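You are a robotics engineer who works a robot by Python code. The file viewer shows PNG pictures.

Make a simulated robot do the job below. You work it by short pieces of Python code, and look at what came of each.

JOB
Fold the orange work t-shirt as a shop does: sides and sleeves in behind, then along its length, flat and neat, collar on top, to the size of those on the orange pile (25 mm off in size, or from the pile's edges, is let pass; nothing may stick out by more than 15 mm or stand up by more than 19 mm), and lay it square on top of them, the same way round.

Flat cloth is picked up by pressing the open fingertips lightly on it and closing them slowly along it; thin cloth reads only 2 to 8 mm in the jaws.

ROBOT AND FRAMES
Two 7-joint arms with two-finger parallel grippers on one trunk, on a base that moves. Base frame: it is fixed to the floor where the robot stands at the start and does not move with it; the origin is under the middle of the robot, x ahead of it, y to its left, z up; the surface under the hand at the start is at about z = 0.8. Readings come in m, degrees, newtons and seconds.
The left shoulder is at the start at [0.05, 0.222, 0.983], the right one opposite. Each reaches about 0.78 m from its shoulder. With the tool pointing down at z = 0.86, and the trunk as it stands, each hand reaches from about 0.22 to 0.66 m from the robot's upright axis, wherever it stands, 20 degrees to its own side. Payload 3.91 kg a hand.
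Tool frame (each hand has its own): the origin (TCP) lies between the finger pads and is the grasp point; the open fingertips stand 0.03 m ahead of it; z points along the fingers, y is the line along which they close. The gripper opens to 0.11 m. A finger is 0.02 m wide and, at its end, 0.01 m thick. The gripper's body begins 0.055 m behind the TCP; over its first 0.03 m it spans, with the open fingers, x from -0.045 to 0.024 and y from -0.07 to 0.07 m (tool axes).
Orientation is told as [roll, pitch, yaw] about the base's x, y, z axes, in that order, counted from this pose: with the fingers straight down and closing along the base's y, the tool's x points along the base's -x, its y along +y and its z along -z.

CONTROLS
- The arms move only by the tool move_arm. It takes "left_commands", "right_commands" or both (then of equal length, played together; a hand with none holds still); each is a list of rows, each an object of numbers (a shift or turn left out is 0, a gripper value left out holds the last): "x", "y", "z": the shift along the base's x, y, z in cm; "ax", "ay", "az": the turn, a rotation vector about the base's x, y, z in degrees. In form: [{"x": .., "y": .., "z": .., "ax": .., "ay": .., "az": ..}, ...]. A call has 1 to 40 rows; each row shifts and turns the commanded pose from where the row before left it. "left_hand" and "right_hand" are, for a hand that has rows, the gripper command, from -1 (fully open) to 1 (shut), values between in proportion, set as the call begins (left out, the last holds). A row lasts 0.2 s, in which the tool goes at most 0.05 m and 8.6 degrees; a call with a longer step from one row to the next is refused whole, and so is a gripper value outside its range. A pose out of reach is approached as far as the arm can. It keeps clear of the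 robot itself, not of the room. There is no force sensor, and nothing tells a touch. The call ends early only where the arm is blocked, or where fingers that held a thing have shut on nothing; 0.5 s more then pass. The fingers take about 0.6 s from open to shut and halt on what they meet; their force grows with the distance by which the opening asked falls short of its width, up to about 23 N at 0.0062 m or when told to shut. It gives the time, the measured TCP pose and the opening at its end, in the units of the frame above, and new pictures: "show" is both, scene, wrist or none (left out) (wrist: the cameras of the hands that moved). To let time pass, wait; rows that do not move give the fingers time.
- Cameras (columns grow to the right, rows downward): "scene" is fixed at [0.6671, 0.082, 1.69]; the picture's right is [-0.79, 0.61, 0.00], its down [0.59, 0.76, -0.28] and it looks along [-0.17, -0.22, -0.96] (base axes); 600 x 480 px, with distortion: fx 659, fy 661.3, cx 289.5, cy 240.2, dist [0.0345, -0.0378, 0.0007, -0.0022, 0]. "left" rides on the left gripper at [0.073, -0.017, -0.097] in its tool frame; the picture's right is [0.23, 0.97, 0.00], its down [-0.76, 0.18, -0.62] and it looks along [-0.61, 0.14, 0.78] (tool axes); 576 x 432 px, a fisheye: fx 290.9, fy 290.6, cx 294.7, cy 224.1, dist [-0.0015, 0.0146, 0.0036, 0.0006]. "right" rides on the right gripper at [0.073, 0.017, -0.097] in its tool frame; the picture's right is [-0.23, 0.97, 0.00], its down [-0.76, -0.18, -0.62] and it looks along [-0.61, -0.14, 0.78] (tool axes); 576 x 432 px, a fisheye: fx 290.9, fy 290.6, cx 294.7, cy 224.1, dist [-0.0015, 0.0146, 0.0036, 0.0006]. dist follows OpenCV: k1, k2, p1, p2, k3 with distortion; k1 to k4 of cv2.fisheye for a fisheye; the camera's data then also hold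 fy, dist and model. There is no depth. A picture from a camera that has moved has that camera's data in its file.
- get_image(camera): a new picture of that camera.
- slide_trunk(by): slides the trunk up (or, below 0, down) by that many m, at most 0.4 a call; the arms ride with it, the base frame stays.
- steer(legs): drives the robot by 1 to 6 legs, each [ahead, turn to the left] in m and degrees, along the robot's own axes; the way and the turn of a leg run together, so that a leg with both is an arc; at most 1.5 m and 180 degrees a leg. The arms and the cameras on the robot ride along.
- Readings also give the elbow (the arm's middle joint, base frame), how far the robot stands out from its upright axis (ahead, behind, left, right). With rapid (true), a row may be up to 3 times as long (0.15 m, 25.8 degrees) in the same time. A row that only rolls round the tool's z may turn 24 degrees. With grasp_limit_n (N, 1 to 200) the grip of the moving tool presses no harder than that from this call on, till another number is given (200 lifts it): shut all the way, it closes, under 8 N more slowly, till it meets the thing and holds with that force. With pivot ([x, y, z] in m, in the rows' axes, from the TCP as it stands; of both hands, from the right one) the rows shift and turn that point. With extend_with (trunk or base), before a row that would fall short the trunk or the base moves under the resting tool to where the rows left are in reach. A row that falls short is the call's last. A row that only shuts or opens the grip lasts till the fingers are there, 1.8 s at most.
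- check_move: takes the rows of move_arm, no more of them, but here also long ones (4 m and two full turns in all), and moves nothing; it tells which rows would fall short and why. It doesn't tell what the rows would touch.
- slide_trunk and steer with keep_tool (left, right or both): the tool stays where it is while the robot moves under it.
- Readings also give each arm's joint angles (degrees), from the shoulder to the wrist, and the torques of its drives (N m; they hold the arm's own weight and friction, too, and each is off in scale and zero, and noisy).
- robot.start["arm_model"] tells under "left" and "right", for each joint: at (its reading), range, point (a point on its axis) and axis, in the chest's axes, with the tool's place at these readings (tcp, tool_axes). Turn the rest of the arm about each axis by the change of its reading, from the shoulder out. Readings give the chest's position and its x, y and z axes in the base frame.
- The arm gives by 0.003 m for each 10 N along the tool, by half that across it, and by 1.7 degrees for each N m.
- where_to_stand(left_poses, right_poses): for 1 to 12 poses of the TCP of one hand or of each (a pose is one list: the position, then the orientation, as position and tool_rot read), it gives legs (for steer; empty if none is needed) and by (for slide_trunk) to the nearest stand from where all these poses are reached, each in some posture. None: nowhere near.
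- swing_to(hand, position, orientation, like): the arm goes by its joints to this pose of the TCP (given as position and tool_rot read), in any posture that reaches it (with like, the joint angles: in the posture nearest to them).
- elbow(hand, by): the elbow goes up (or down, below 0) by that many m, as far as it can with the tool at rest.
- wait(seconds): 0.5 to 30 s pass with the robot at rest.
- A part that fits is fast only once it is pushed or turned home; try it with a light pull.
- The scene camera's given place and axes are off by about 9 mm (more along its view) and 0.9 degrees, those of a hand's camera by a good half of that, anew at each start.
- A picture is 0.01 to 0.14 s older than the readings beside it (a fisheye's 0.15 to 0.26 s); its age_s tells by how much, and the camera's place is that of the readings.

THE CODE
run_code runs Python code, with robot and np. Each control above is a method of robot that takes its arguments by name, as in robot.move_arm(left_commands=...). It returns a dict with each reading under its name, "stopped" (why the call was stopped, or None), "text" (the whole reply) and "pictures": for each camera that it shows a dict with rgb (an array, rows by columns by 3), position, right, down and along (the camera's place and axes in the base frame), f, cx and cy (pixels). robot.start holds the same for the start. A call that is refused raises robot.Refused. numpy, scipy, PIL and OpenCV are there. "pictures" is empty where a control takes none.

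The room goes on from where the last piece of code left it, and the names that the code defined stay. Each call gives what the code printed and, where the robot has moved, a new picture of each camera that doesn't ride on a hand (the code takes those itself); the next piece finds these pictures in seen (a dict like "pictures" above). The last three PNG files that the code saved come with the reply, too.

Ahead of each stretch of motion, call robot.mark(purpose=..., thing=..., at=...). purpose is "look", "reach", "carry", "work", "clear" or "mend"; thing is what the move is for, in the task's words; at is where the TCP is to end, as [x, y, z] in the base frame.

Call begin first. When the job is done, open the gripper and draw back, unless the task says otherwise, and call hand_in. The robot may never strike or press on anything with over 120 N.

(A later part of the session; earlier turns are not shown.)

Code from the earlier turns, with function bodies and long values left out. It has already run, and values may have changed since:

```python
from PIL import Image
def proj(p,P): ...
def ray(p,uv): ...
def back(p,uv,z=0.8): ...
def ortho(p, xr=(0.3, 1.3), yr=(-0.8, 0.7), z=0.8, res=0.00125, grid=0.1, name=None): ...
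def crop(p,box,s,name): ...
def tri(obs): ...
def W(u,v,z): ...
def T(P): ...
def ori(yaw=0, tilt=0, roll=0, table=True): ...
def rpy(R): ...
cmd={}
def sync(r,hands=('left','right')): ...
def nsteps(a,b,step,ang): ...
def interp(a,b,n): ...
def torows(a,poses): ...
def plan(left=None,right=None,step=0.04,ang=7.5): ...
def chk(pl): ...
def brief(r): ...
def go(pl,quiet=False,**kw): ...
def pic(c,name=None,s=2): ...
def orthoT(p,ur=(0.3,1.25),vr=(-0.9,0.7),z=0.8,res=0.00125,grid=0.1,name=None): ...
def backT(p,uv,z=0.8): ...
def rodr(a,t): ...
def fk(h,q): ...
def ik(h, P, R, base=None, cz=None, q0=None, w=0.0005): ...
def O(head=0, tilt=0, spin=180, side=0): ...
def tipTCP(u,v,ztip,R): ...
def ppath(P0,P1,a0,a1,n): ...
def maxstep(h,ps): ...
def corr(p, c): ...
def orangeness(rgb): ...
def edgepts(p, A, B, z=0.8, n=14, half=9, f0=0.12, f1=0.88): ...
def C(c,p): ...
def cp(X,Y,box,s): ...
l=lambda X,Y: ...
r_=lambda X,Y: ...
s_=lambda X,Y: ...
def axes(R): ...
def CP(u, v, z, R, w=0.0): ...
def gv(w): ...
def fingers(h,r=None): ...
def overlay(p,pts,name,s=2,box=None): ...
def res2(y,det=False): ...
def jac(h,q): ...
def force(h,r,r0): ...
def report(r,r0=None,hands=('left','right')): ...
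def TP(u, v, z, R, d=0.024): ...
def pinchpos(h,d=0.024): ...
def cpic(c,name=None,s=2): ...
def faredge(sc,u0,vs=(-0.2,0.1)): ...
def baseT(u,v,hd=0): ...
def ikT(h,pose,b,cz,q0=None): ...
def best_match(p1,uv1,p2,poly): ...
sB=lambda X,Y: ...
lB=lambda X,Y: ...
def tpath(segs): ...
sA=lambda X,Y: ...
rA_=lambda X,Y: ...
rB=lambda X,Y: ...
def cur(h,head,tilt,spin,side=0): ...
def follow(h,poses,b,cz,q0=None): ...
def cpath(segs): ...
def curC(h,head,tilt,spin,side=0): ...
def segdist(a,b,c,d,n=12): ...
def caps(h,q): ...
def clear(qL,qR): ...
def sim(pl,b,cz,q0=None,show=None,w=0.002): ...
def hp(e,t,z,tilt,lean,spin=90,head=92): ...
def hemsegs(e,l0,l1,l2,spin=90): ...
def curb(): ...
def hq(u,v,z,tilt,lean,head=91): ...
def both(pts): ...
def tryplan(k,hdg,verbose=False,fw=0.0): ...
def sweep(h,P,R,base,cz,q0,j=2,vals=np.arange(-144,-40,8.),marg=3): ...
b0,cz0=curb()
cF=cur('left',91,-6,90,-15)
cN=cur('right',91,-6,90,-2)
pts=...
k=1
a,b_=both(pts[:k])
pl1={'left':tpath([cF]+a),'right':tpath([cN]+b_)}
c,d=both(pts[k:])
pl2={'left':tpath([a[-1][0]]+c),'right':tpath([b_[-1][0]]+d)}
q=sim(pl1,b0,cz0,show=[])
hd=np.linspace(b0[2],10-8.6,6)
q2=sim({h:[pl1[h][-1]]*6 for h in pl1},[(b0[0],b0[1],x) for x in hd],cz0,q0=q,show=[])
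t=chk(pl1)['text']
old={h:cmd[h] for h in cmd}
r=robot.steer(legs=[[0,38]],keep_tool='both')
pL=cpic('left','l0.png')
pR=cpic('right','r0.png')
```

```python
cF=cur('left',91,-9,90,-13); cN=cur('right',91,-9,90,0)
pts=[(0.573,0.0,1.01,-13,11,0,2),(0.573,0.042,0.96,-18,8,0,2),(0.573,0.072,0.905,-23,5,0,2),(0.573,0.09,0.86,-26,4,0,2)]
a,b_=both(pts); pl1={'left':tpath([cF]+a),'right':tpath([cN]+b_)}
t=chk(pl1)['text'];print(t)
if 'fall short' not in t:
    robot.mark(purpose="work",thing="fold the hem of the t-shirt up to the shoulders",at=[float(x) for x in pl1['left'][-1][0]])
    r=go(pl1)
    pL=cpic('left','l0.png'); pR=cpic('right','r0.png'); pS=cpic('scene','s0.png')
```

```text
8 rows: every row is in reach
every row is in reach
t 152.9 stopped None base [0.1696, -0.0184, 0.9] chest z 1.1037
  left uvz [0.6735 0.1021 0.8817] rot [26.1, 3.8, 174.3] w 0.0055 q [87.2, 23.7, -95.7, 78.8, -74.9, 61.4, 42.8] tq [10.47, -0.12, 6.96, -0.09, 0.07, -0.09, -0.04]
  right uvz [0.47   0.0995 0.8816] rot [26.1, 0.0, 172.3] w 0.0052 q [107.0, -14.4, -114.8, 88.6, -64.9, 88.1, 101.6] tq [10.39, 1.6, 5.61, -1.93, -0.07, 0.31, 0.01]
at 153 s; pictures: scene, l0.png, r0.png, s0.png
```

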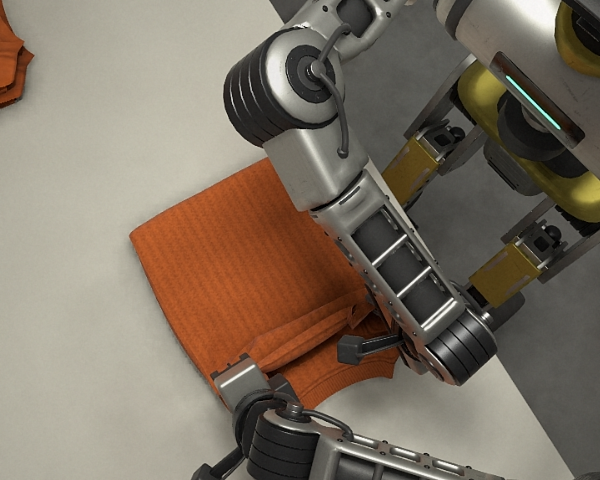

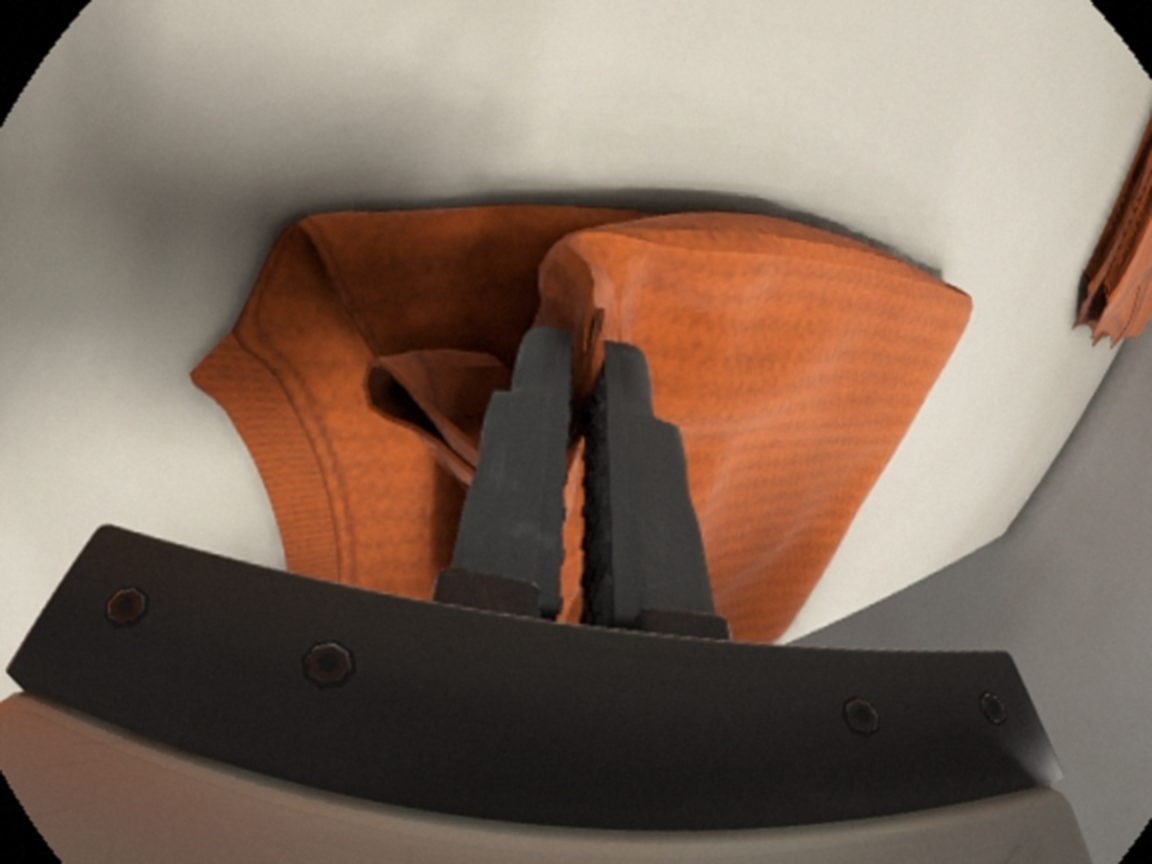

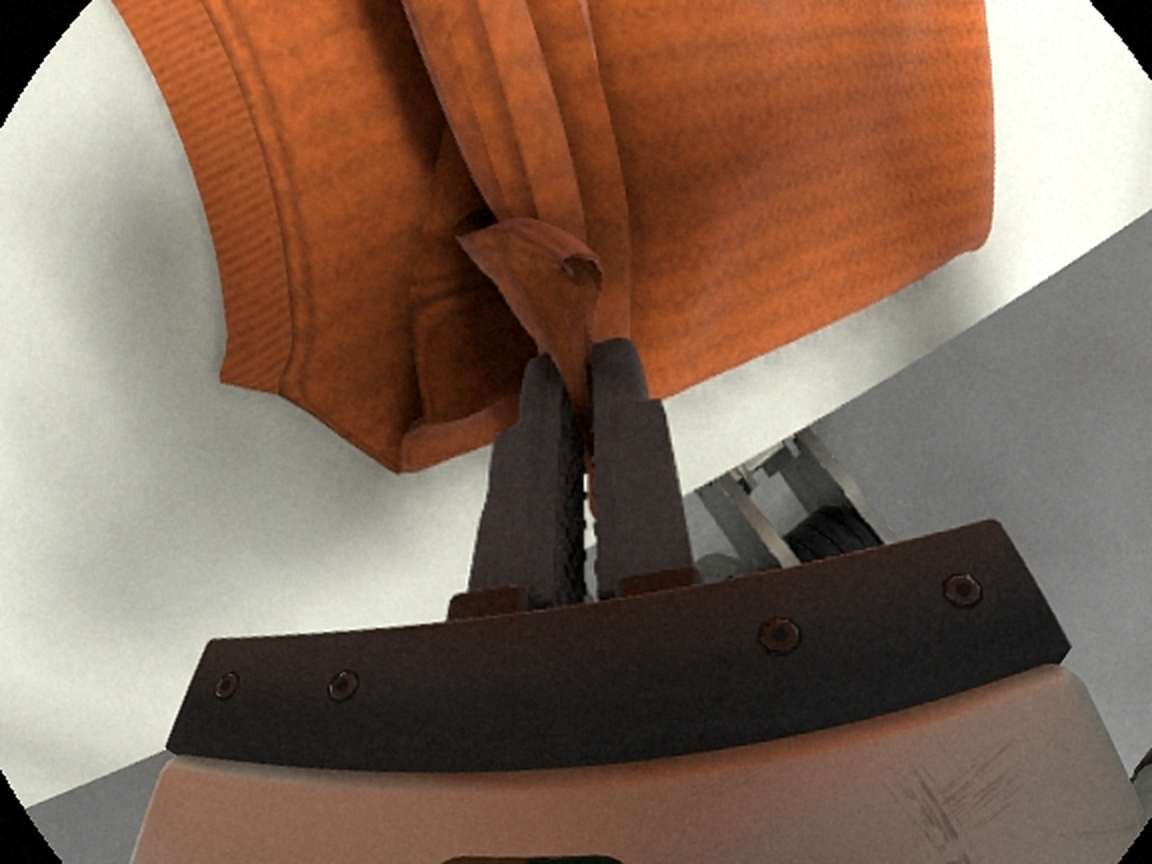

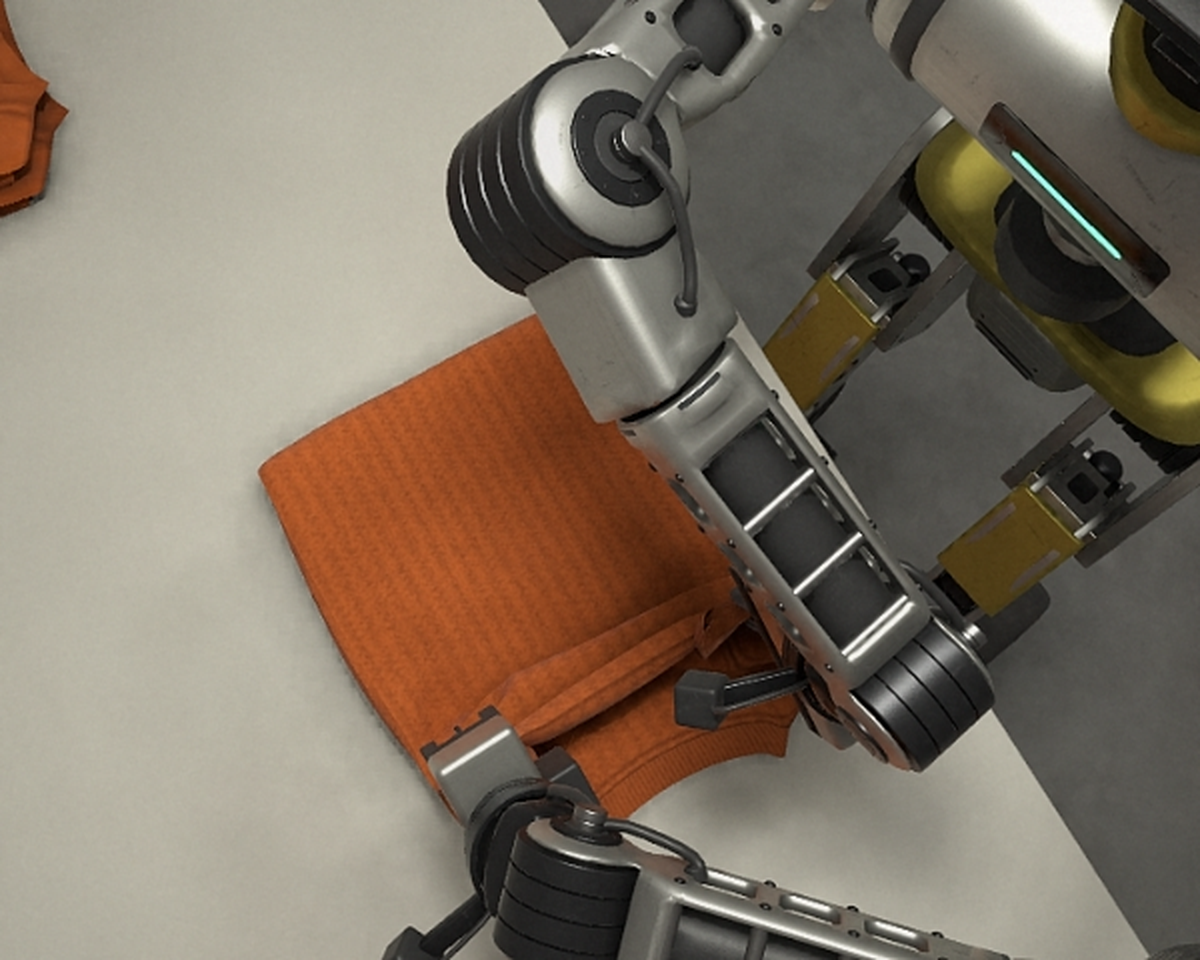

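```python
orthoT(pS,(0.35,0.85),(-0.3,0.25),0.82,0.0007,0.05,'o3.png')
orthoT(pL,(0.35,0.85),(-0.3,0.25),0.82,0.0007,0.05,'o1.png');orthoT(pR,(0.35,0.85),(-0.3,0.25),0.82,0.0007,0.05,'o2.png')
X,e=tri([(pS,(261/2,470/2)),(pL,(970/2,298/2))]);print('fold far corner',T(X).round(3),e)
for z in (0.82,0.835,0.85): print(z,'L far hem corner',backT(pL,(570/2,235/2),z).round(3),'flap corner',backT(pL,(370/2,375/2),z).round(3),'R near edge',backT(pR,[(665/2,398/2),(800/2,338/2),(975/2,248/2)],z).round(3).tolist())
```

```text
fold far corner [ 0.708 -0.16   0.824] [array([-1.1,  0.4]), array([-0.8,  1.2])]
0.82 L far hem corner [[0.699 0.081 0.82 ]] flap corner [[0.656 0.131 0.82 ]] R near edge [[0.426, 0.048, 0.82], [0.423, -0.019, 0.82], [0.426, -0.16, 0.82]]
0.835 L far hem corner [[0.703 0.089 0.835]] flap corner [[0.664 0.134 0.835]] R near edge [[0.437, 0.056, 0.835], [0.435, -0.005, 0.835], [0.438, -0.132, 0.835]]
0.85 L far hem corner [[0.706 0.097 0.85 ]] flap corner [[0.673 0.137 0.85 ]] R near edge [[0.449, 0.063, 0.85], [0.447, 0.009, 0.85], [0.449, -0.104, 0.85]]
at 153 s; pictures: o3.png, o1.png, o2.png
```

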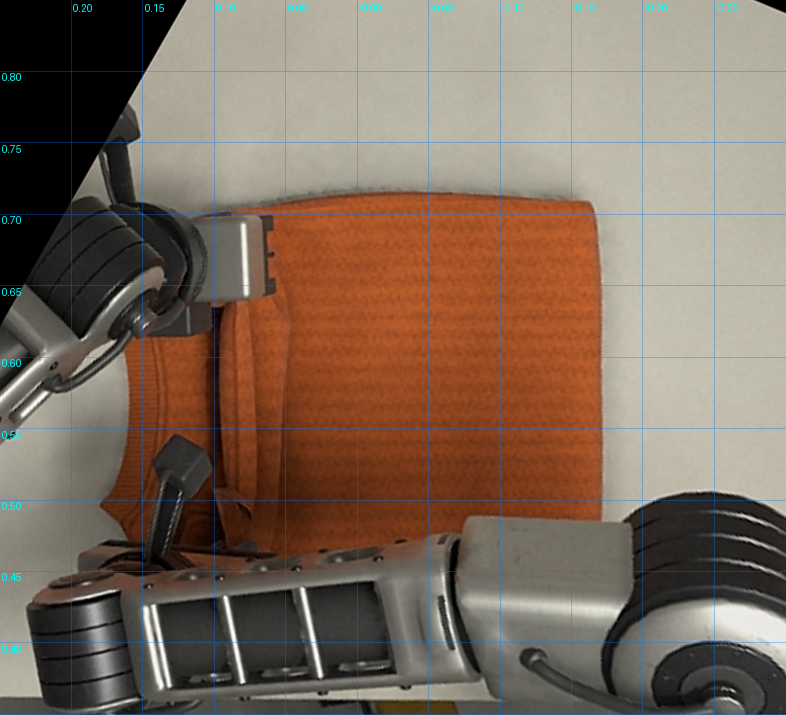

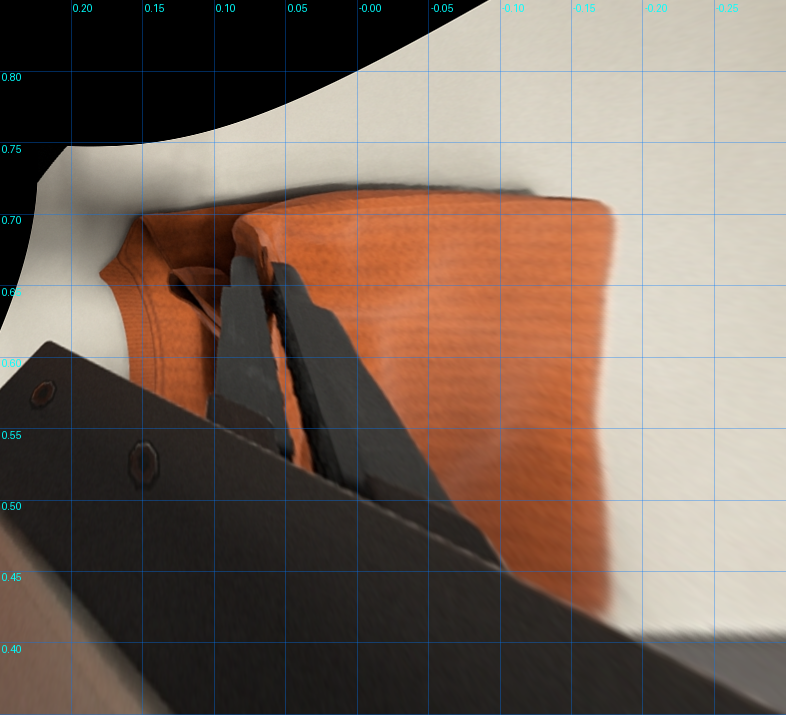

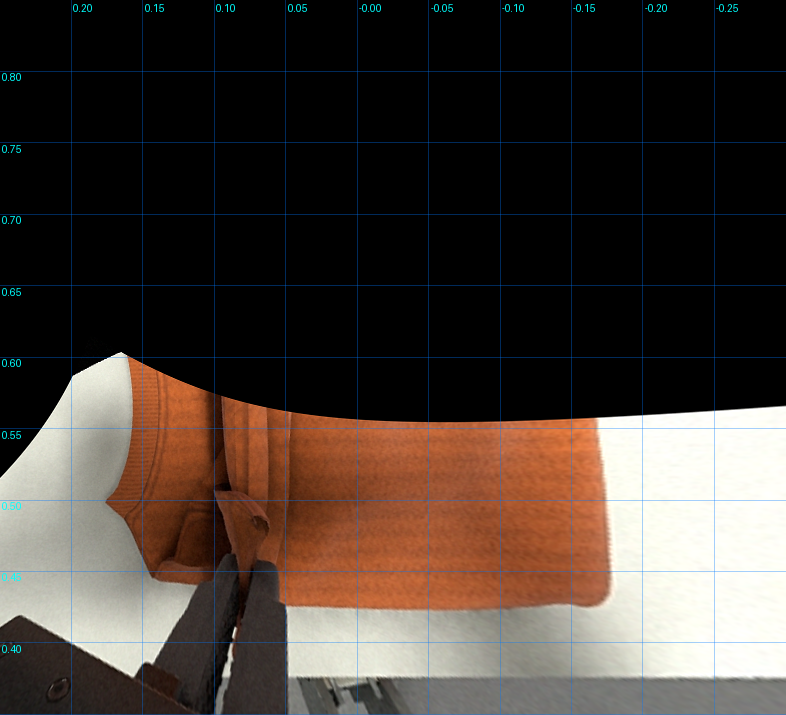

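```python
def cropg(p,box,s,name,g=0.6):
    a=(255*(p['rgb']/255.)**g).astype(np.uint8)
    im=Image.fromarray(a).crop(box); im=im.resize((im.width*s,im.height*s),Image.BICUBIC); im.save(name)
cropg(pL,(150,100,330,290),5,'c1.png'); cropg(pS,(200,280,400,420),5,'c2.png'); cropg(pR,(180,0,340,240),4,'c3.png')
print(T(pL['position']),T(pR['position']))
for uv in [(372,372),(430,350),(495,355),(470,470),(435,440)]:
    print(uv,[backT(pL,(uv[0]/2,uv[1]/2),z).round(3).tolist()[0] for z in (0.81,0.83,0.85)])
```

```text
[0.73308534 0.15588397 0.96022713] [0.54476786 0.1272628  0.97623739]
(372, 372) [[0.652, 0.129, 0.81], [0.662, 0.133, 0.83], [0.673, 0.136, 0.85]]
(430, 350) [[0.658, 0.112, 0.81], [0.668, 0.118, 0.83], [0.678, 0.124, 0.85]]
(495, 355) [[0.656, 0.091, 0.81], [0.667, 0.1, 0.83], [0.677, 0.108, 0.85]]
(470, 470) [[0.612, 0.093, 0.81], [0.628, 0.102, 0.83], [0.644, 0.11, 0.85]]
(435, 440) [[0.626, 0.107, 0.81], [0.64, 0.114, 0.83], [0.654, 0.12, 0.85]]
at 153 s; pictures: c1.png, c2.png, c3.png
```

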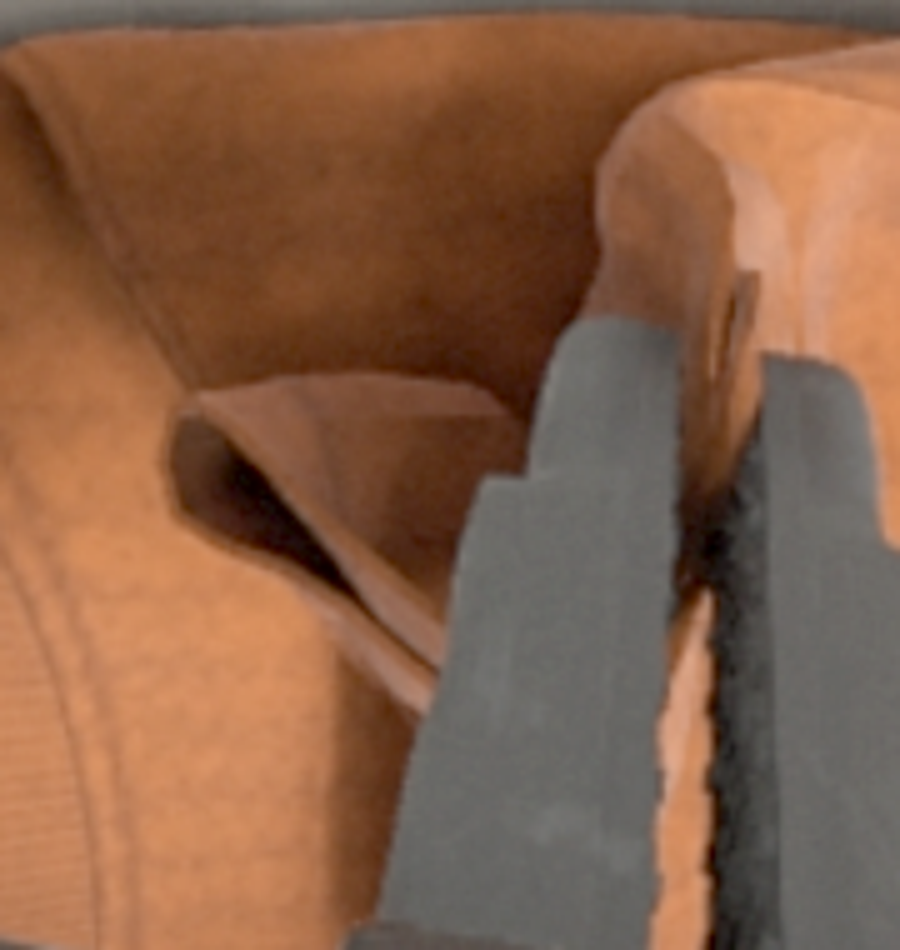

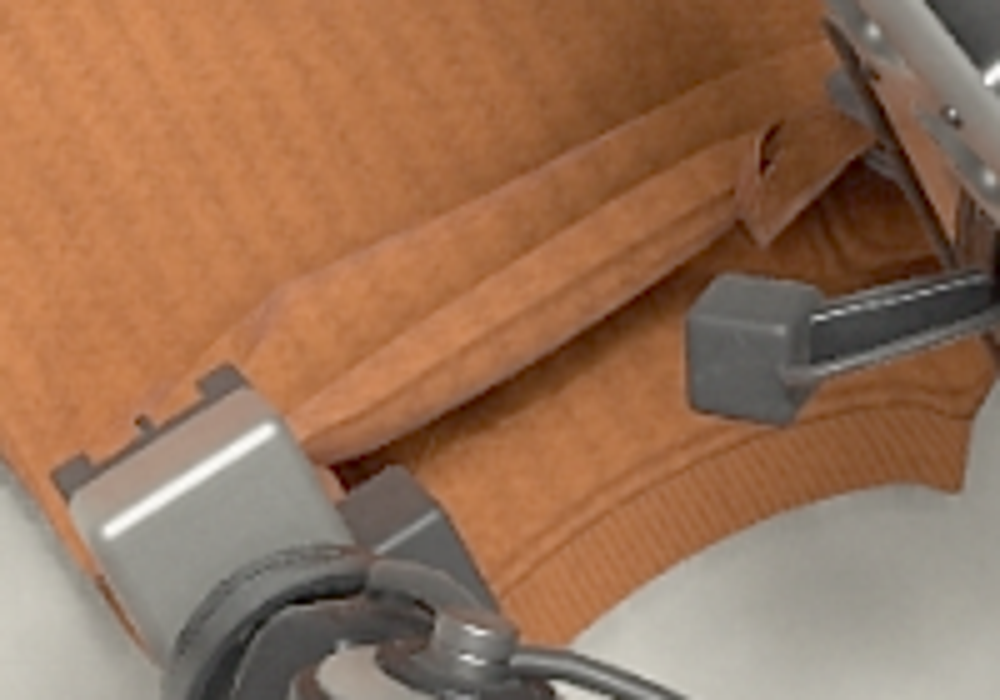

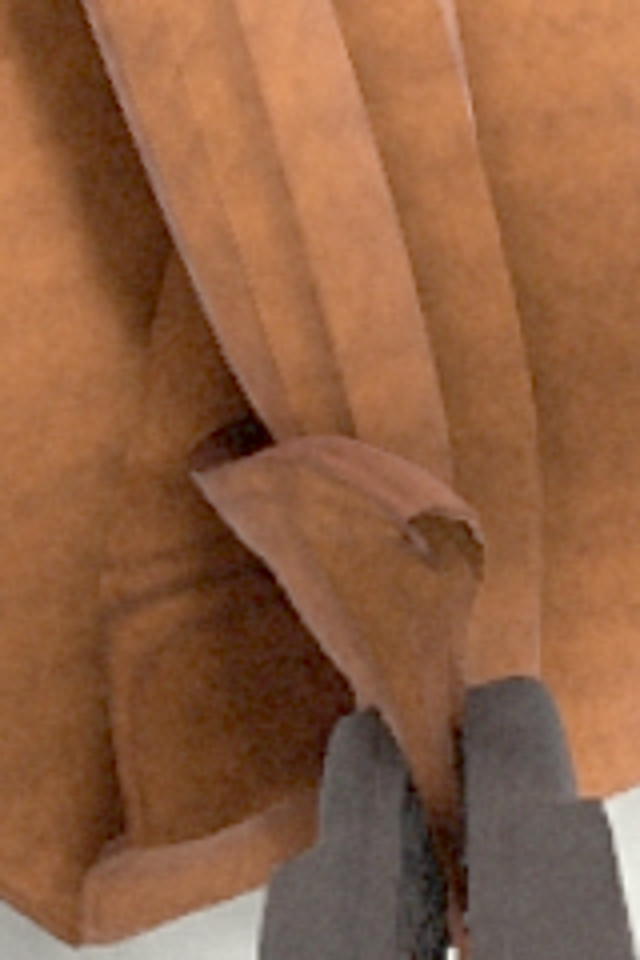

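```python
cF=cur('left',91,-26,90,-4); cN=cur('right',91,-26,90,0)
print(cF,cN)
uF,uN=0.675,0.469
# (duF, v, z, tilt, leanF, leanN, yawF, n)
M=[(0.0,0.066,0.922,-23,2,0,0,2),(-0.015,0.03,0.982,-18,-4,2,3,2),(-0.046,0.032,0.975,-18,-12,4,8,1),(-0.05,0.06,0.925,-21,-13,4,9,2),(-0.05,0.081,0.878,-24,-13,4,9,2),(-0.028,0.088,0.852,-26,-7,2,5,2),(0.0,0.093,0.834,-28,0,0,0,2)]
sL=[cF]+[((uF+m[0],m[1]+0.0015-0.004*abs(m[0])/0.05,m[2],91+m[6],m[3],90,-m[4]),m[7]) for m in M]
sR=[cN]+[((uN,m[1]-0.0015,m[2],91,m[3],90,-m[5]),m[7]) for m in M]
pl1={'left':tpath(sL),'right':tpath(sR)}
q=sim(pl1,*curb())
print(chk(pl1)['text'])
```

```text
(np.float64(0.6758999999999998), np.float64(0.09149999999999998), np.float64(0.86), 91, -26, 90, -4) (np.float64(0.4700999999999999), np.float64(0.08849999999999997), np.float64(0.86), 91, -26, 90, 0)
0 L [91, 20, -95, 77, -73, 66, 45] (0.0, 0.0) [0.45, 0.36, 1.11] R [111, -9, -112, 95, -64, 89, 102] (0.0, 0.0) [0.52, -0.09, 1.2] (np.float64(0.039), 'fore', 'fore')
1 L [94, 17, -94, 74, -71, 70, 46] (0.0, 0.0) [0.46, 0.35, 1.12] R [115, -4, -108, 99, -62, 90, 102] (0.0, 0.0) [0.52, -0.12, 1.22] (np.float64(0.044), 'fore', 'fore')
2 L [98, 13, -93, 71, -68, 76, 50] (0.0, 0.0) [0.46, 0.33, 1.14] R [119, 1, -105, 105, -61, 90, 103] (0.0, 0.0) [0.51, -0.15, 1.24] (np.float64(0.054), 'fore', 'fore')
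3 L [101, 8, -92, 66, -65, 82, 52] (0.0, 0.0) [0.47, 0.3, 1.16] R [122, 7, -102, 110, -59, 91, 102] (0.0, 0.0) [0.51, -0.18, 1.26] (np.float64(0.061), 'fore', 'fore')
4 L [100, 9, -92, 70, -61, 84, 58] (0.0, 0.0) [0.47, 0.31, 1.15] R [122, 6, -103, 111, -61, 90, 104] (0.0, 0.0) [0.51, -0.17, 1.26] (np.float64(0.048), 'body', 'cam')
5 L [97, 13, -93, 73, -62, 81, 56] (0.0, 0.0) [0.46, 0.33, 1.14] R [120, 2, -106, 108, -63, 89, 105] (0.0, 0.0) [0.51, -0.15, 1.25] (np.float64(0.047), 'body', 'cam')
6 L [94, 16, -94, 76, -63, 78, 55] (0.0, 0.0) [0.46, 0.34, 1.12] R [117, -3, -108, 104, -65, 88, 105] (0.0, 0.0) [0.51, -0.13, 1.23] (np.float64(0.043), 'wr', 'cam')
7 L [92, 19, -94, 77, -64, 75, 52] (0.0, 0.0) [0.45, 0.36, 1.11] R [114, -7, -110, 101, -66, 87, 105] (0.0, 0.0) [0.51, -0.1, 1.22] (np.float64(0.049), 'body', 'cam')
8 L [89, 21, -95, 78, -65, 73, 50] (0.0, 0.0) [0.45, 0.37, 1.1] R [111, -11, -113, 97, -67, 87, 105] (0.0, 0.0) [0.51, -0.09, 1.2] (np.float64(0.046), 'body', 'cam')
9 L [87, 21, -95, 77, -67, 70, 47] (0.0, 0.0) [0.45, 0.37, 1.09] R [109, -12, -114, 94, -67, 87, 104] (0.0, 0.0) [0.51, -0.08, 1.19] (np.float64(0.043), 'fore', 'fore')
10 L [86, 22, -95, 76, -69, 68, 43] (0.0, 0.0) [0.45, 0.37, 1.08] R [107, -14, -116, 91, -67, 87, 103] (0.0, 0.0) [0.51, -0.07, 1.18] (np.float64(0.042), 'fore', 'fore')
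11 L [84, 21, -95, 74, -70, 66, 40] (0.0, 0.0) [0.45, 0.37, 1.07] R [105, -15, -117, 89, -67, 87, 102] (0.0, 0.0) [0.51, -0.07, 1.17] (np.float64(0.037), 'fore', 'fore')
12 L [83, 21, -94, 72, -71, 63, 36] (0.0, 0.0) [0.45, 0.37, 1.07] R [104, -16, -118, 86, -67, 88, 101] (0.0, 0.0) [0.51, -0.06, 1.16] (np.float64(0.031), 'fore', 'fore')
13 rows: every row is in reach
every row is in reach
at 153 s; pictures: scene
```

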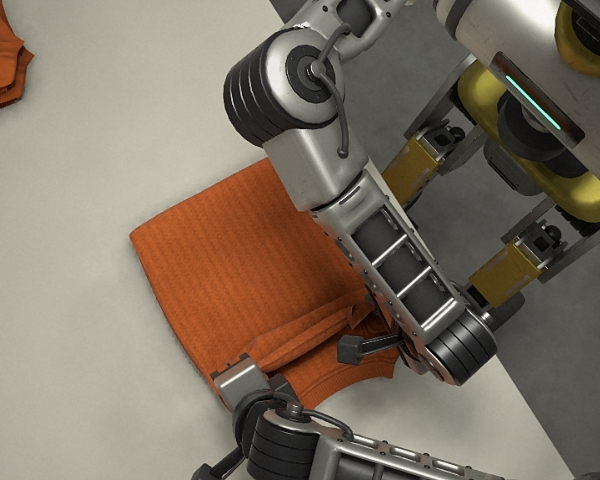

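```python
robot.mark(purpose="mend",thing="tucked side flap of the t-shirt",at=[float(x) for x in pl1['left'][-1][0]])
r=go({h:p[:5] for h,p in pl1.items()})
pL=cpic('left','l0.png'); pR=cpic('right','r0.png'); pS=cpic('scene','s0.png')
```

```text
t 154.4 stopped None base [0.1696, -0.0183, 0.9] chest z 1.1036
  left uvz [0.6324 0.0378 0.9976] rot [18.5, -11.6, 176.4] w 0.0055 q [99.6, 10.5, -91.1, 70.9, -61.7, 84.4, 57.9] tq [10.02, 0.61, 6.51, -1.69, 0.15, -0.06, -0.07]
  right uvz [0.4672 0.0383 0.9977] rot [18.1, 3.8, 173.8] w 0.0052 q [122.3, 5.4, -102.9, 109.9, -61.0, 90.2, 103.6] tq [9.29, 2.11, 5.71, -3.57, -0.1, 0.27, 0.01]
at 155 s; pictures: scene, l0.png, r0.png, s0.png
```

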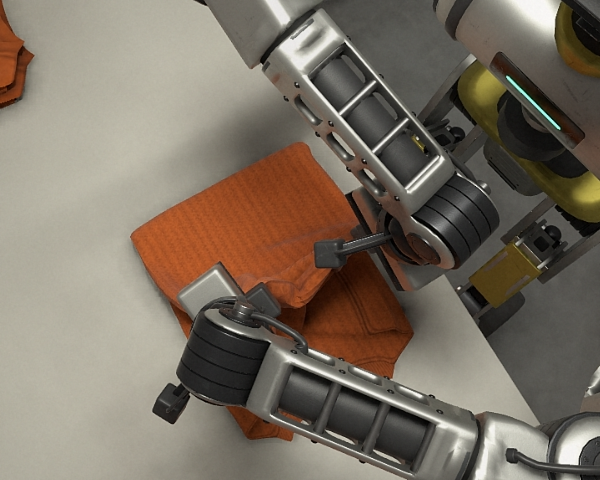

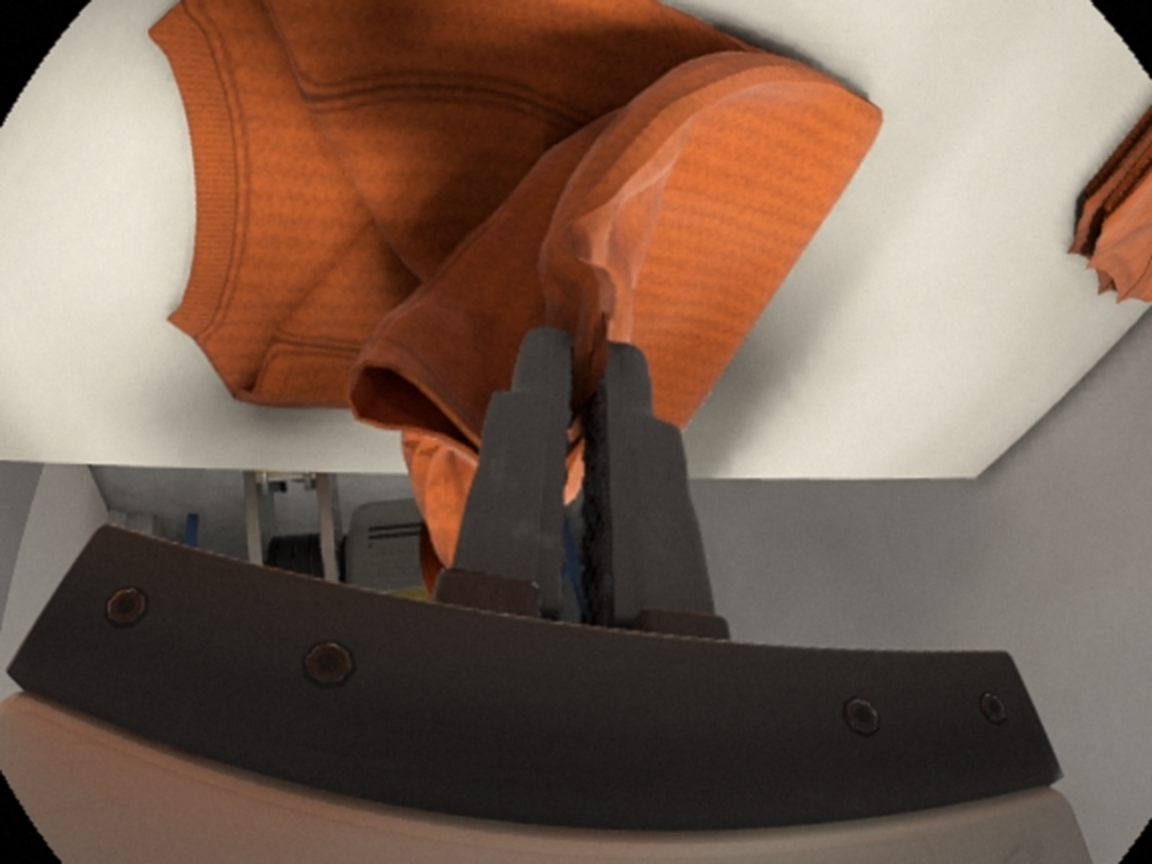

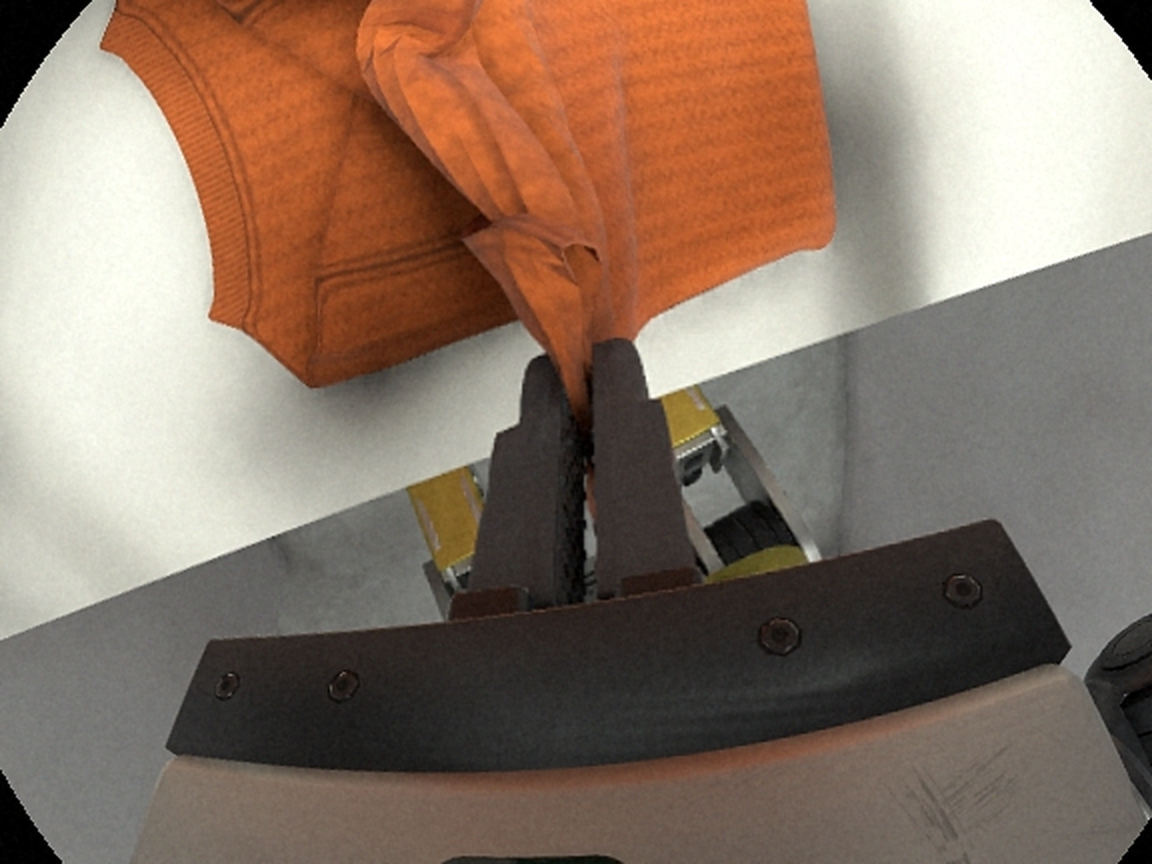

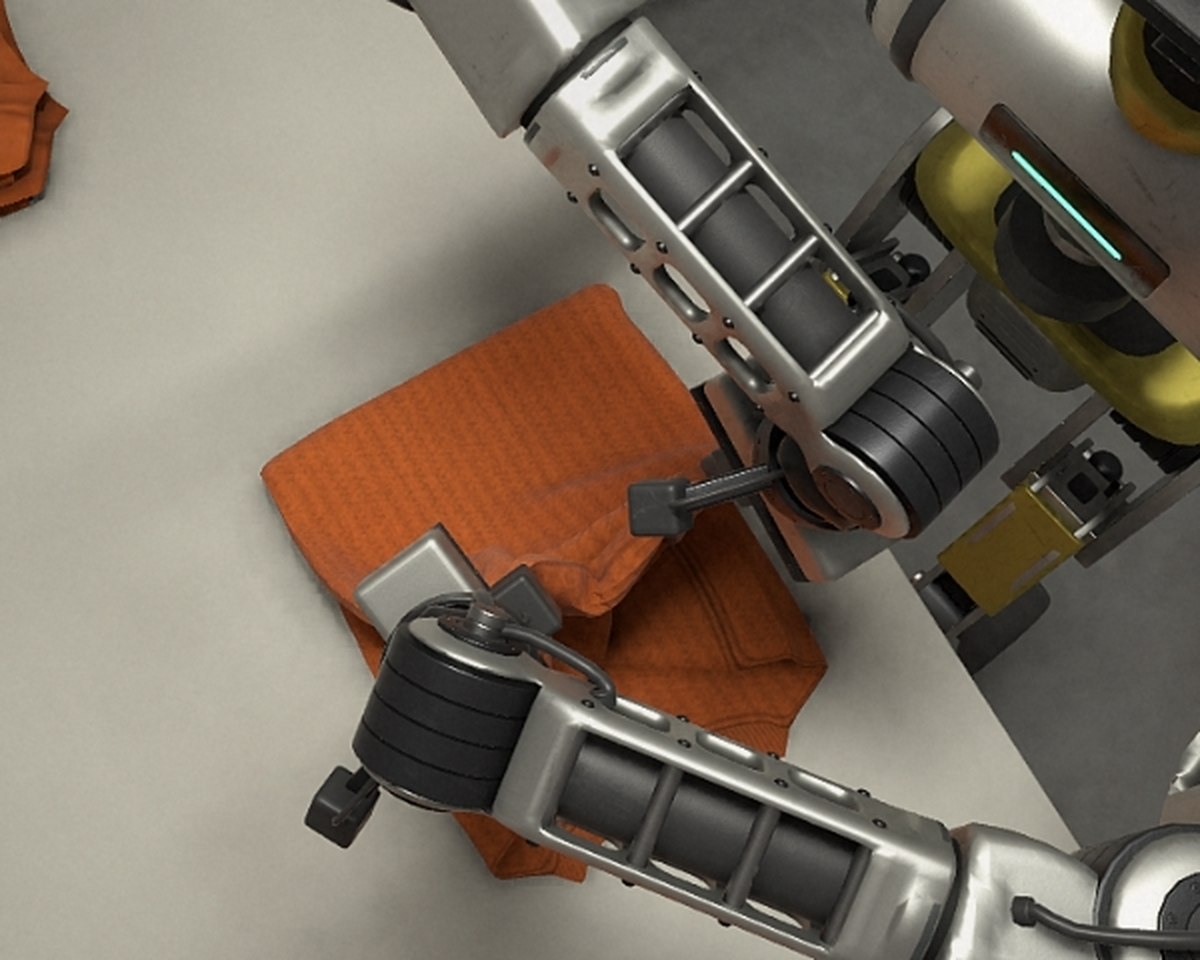

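```python
for uv in [(358,385),(420,290),(545,155)]:
    print(uv,[backT(pL,(uv[0]/2,uv[1]/2),z).round(3).tolist()[0] for z in (0.82,0.86,0.90,0.94)])
r=go({h:p[5:9] for h,p in pl1.items()})
pL=cpic('left','l0.png'); pR=cpic('right','r0.png'); pS=cpic('scene','s0.png')
```

```text
(358, 385) [[0.467, 0.065, 0.82], [0.507, 0.069, 0.86], [0.547, 0.072, 0.9], [0.587, 0.075, 0.94]]
(420, 290) [[0.537, 0.041, 0.82], [0.566, 0.048, 0.86], [0.594, 0.055, 0.9], [0.623, 0.062, 0.94]]
(545, 155) [[0.621, 0.001, 0.82], [0.636, 0.015, 0.86], [0.651, 0.029, 0.9], [0.665, 0.042, 0.94]]
t 155.9 stopped None base [0.1696, -0.0183, 0.9] chest z 1.103
  left uvz [0.6283 0.0887 0.8997] rot [24.5, -12.1, 176.2] w 0.0055 q [89.1, 22.0, -95.2, 78.9, -64.7, 72.6, 50.0] tq [10.58, 0.48, 6.8, -0.25, 0.21, -0.05, -0.03]
  right uvz [0.467  0.0894 0.8999] rot [24.1, 3.6, 174.0] w 0.0052 q [111.0, -11.7, -112.7, 95.6, -66.9, 86.9, 104.8] tq [10.67, 1.78, 6.0, -2.14, -0.16, 0.3, 0.08]
at 156 s; pictures: scene, l0.png, r0.png, s0.png
```

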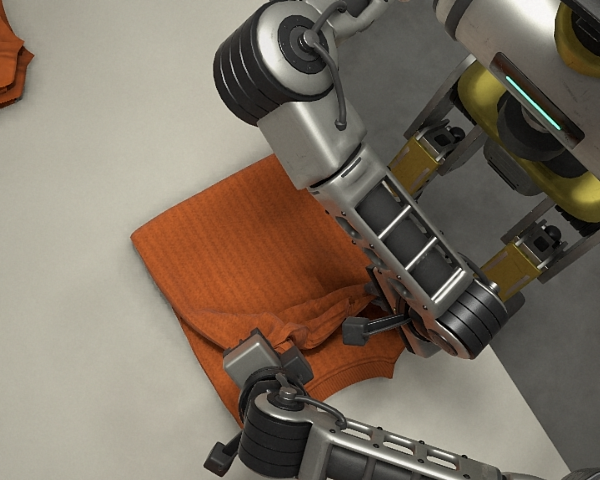

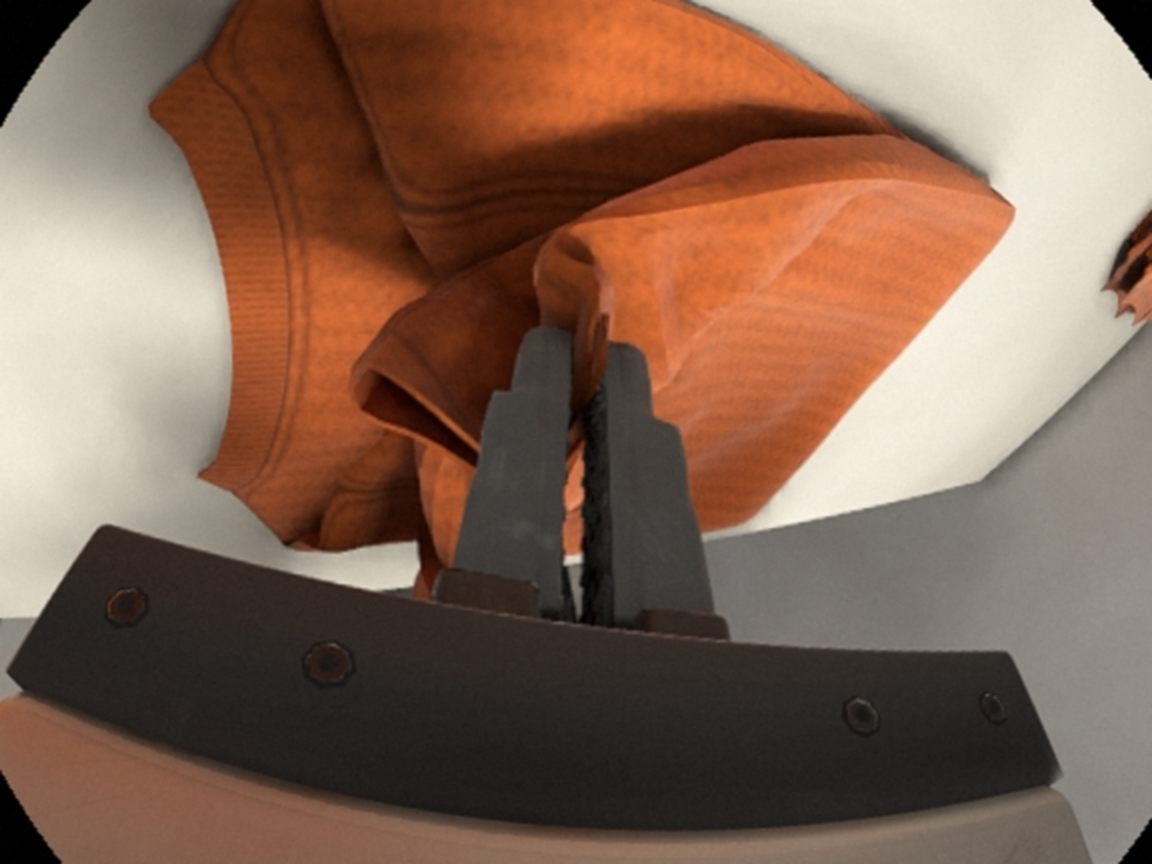

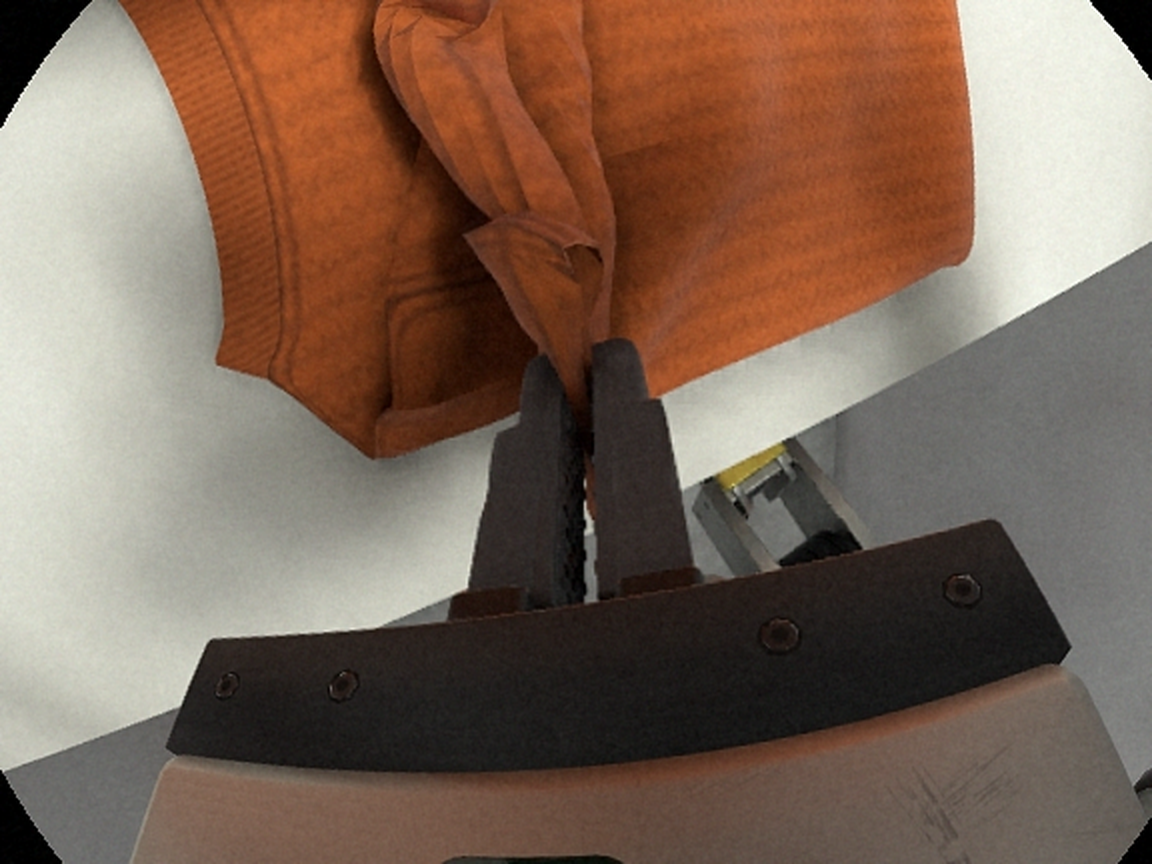

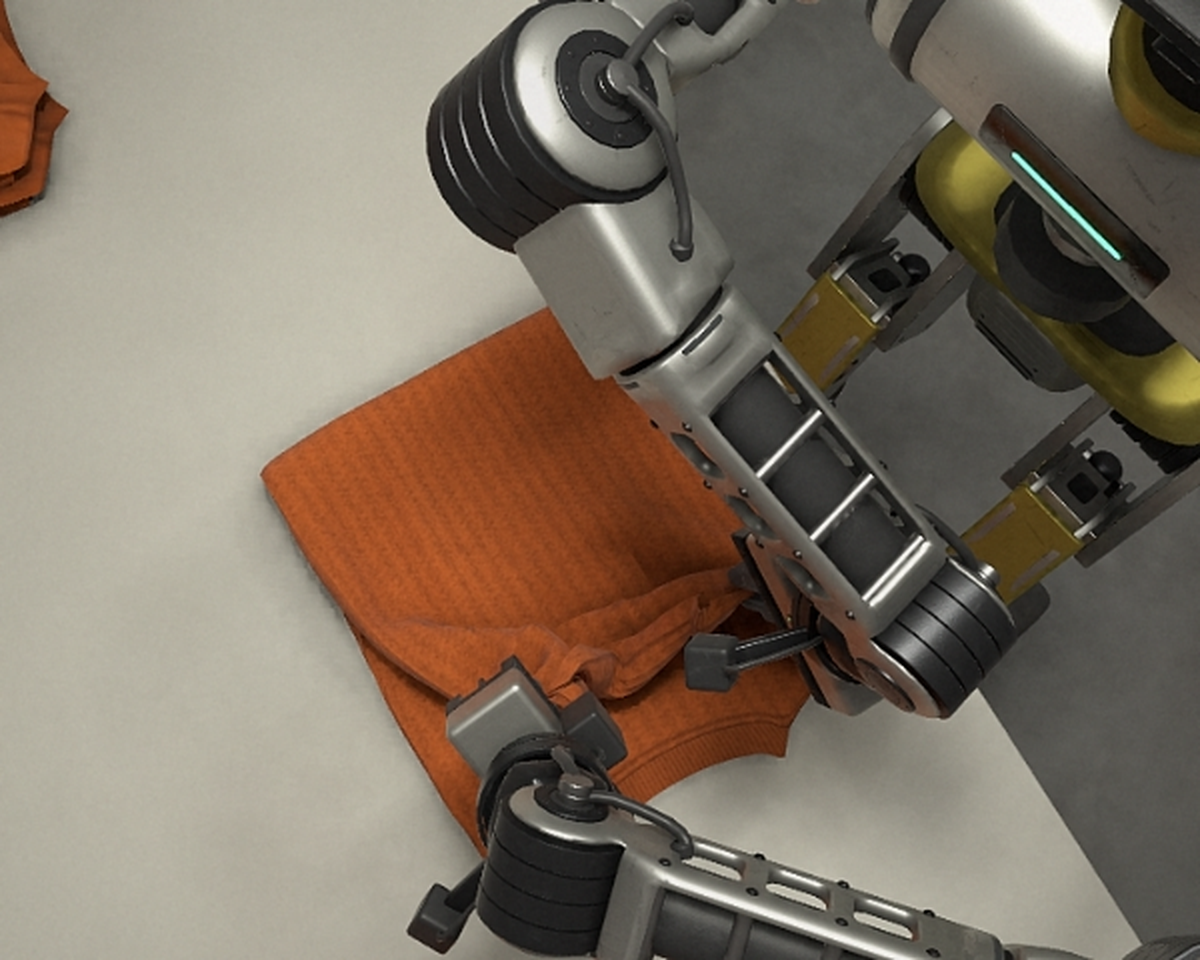

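```python
cF=cur('left',100,-24,90,13); cN=cur('right',91,-24,90,-4)
M=[(-0.044,0.086,0.856,-26,-11,3,8,1),(-0.022,0.090,0.846,-27,-6,2,4,2),(0.001,0.094,0.838,-28,0,0,0,2)]
sL=[cF]+[((uF+m[0],m[1]+0.0015-0.004*abs(m[0])/0.05,m[2],91+m[6],m[3],90,-m[4]),m[7]) for m in M]
sR=[cN]+[((uN,m[1]-0.0015,m[2],91,m[3],90,-m[5]),m[7]) for m in M]
pl1={'left':tpath(sL),'right':tpath(sR)}
t=chk(pl1)['text'];print(t)
if 'fall short' not in t:
    r=go(pl1)
    pL=cpic('left','l0.png'); pR=cpic('right','r0.png'); pS=cpic('scene','s0.png')
```

```text
5 rows: every row is in reach
every row is in reach
t 157.6 stopped None base [0.1696, -0.0183, 0.9] chest z 1.1035
  left uvz [0.6758 0.1064 0.8594] rot [27.9, 0.1, 172.4] w 0.0055 q [83.8, 22.1, -94.8, 72.5, -70.9, 63.6, 35.7] tq [10.47, 0.57, 6.63, 0.45, 0.11, -0.24, -0.05]
  right uvz [0.4693 0.1043 0.8592] rot [28.0, 0.1, 172.6] w 0.0052 q [102.0, -16.5, -115.5, 85.0, -68.3, 90.3, 101.8] tq [10.77, 0.7, 5.54, -1.49, 0.15, 0.49, 0.01]
at 158 s; pictures: scene, l0.png, r0.png, s0.png
```

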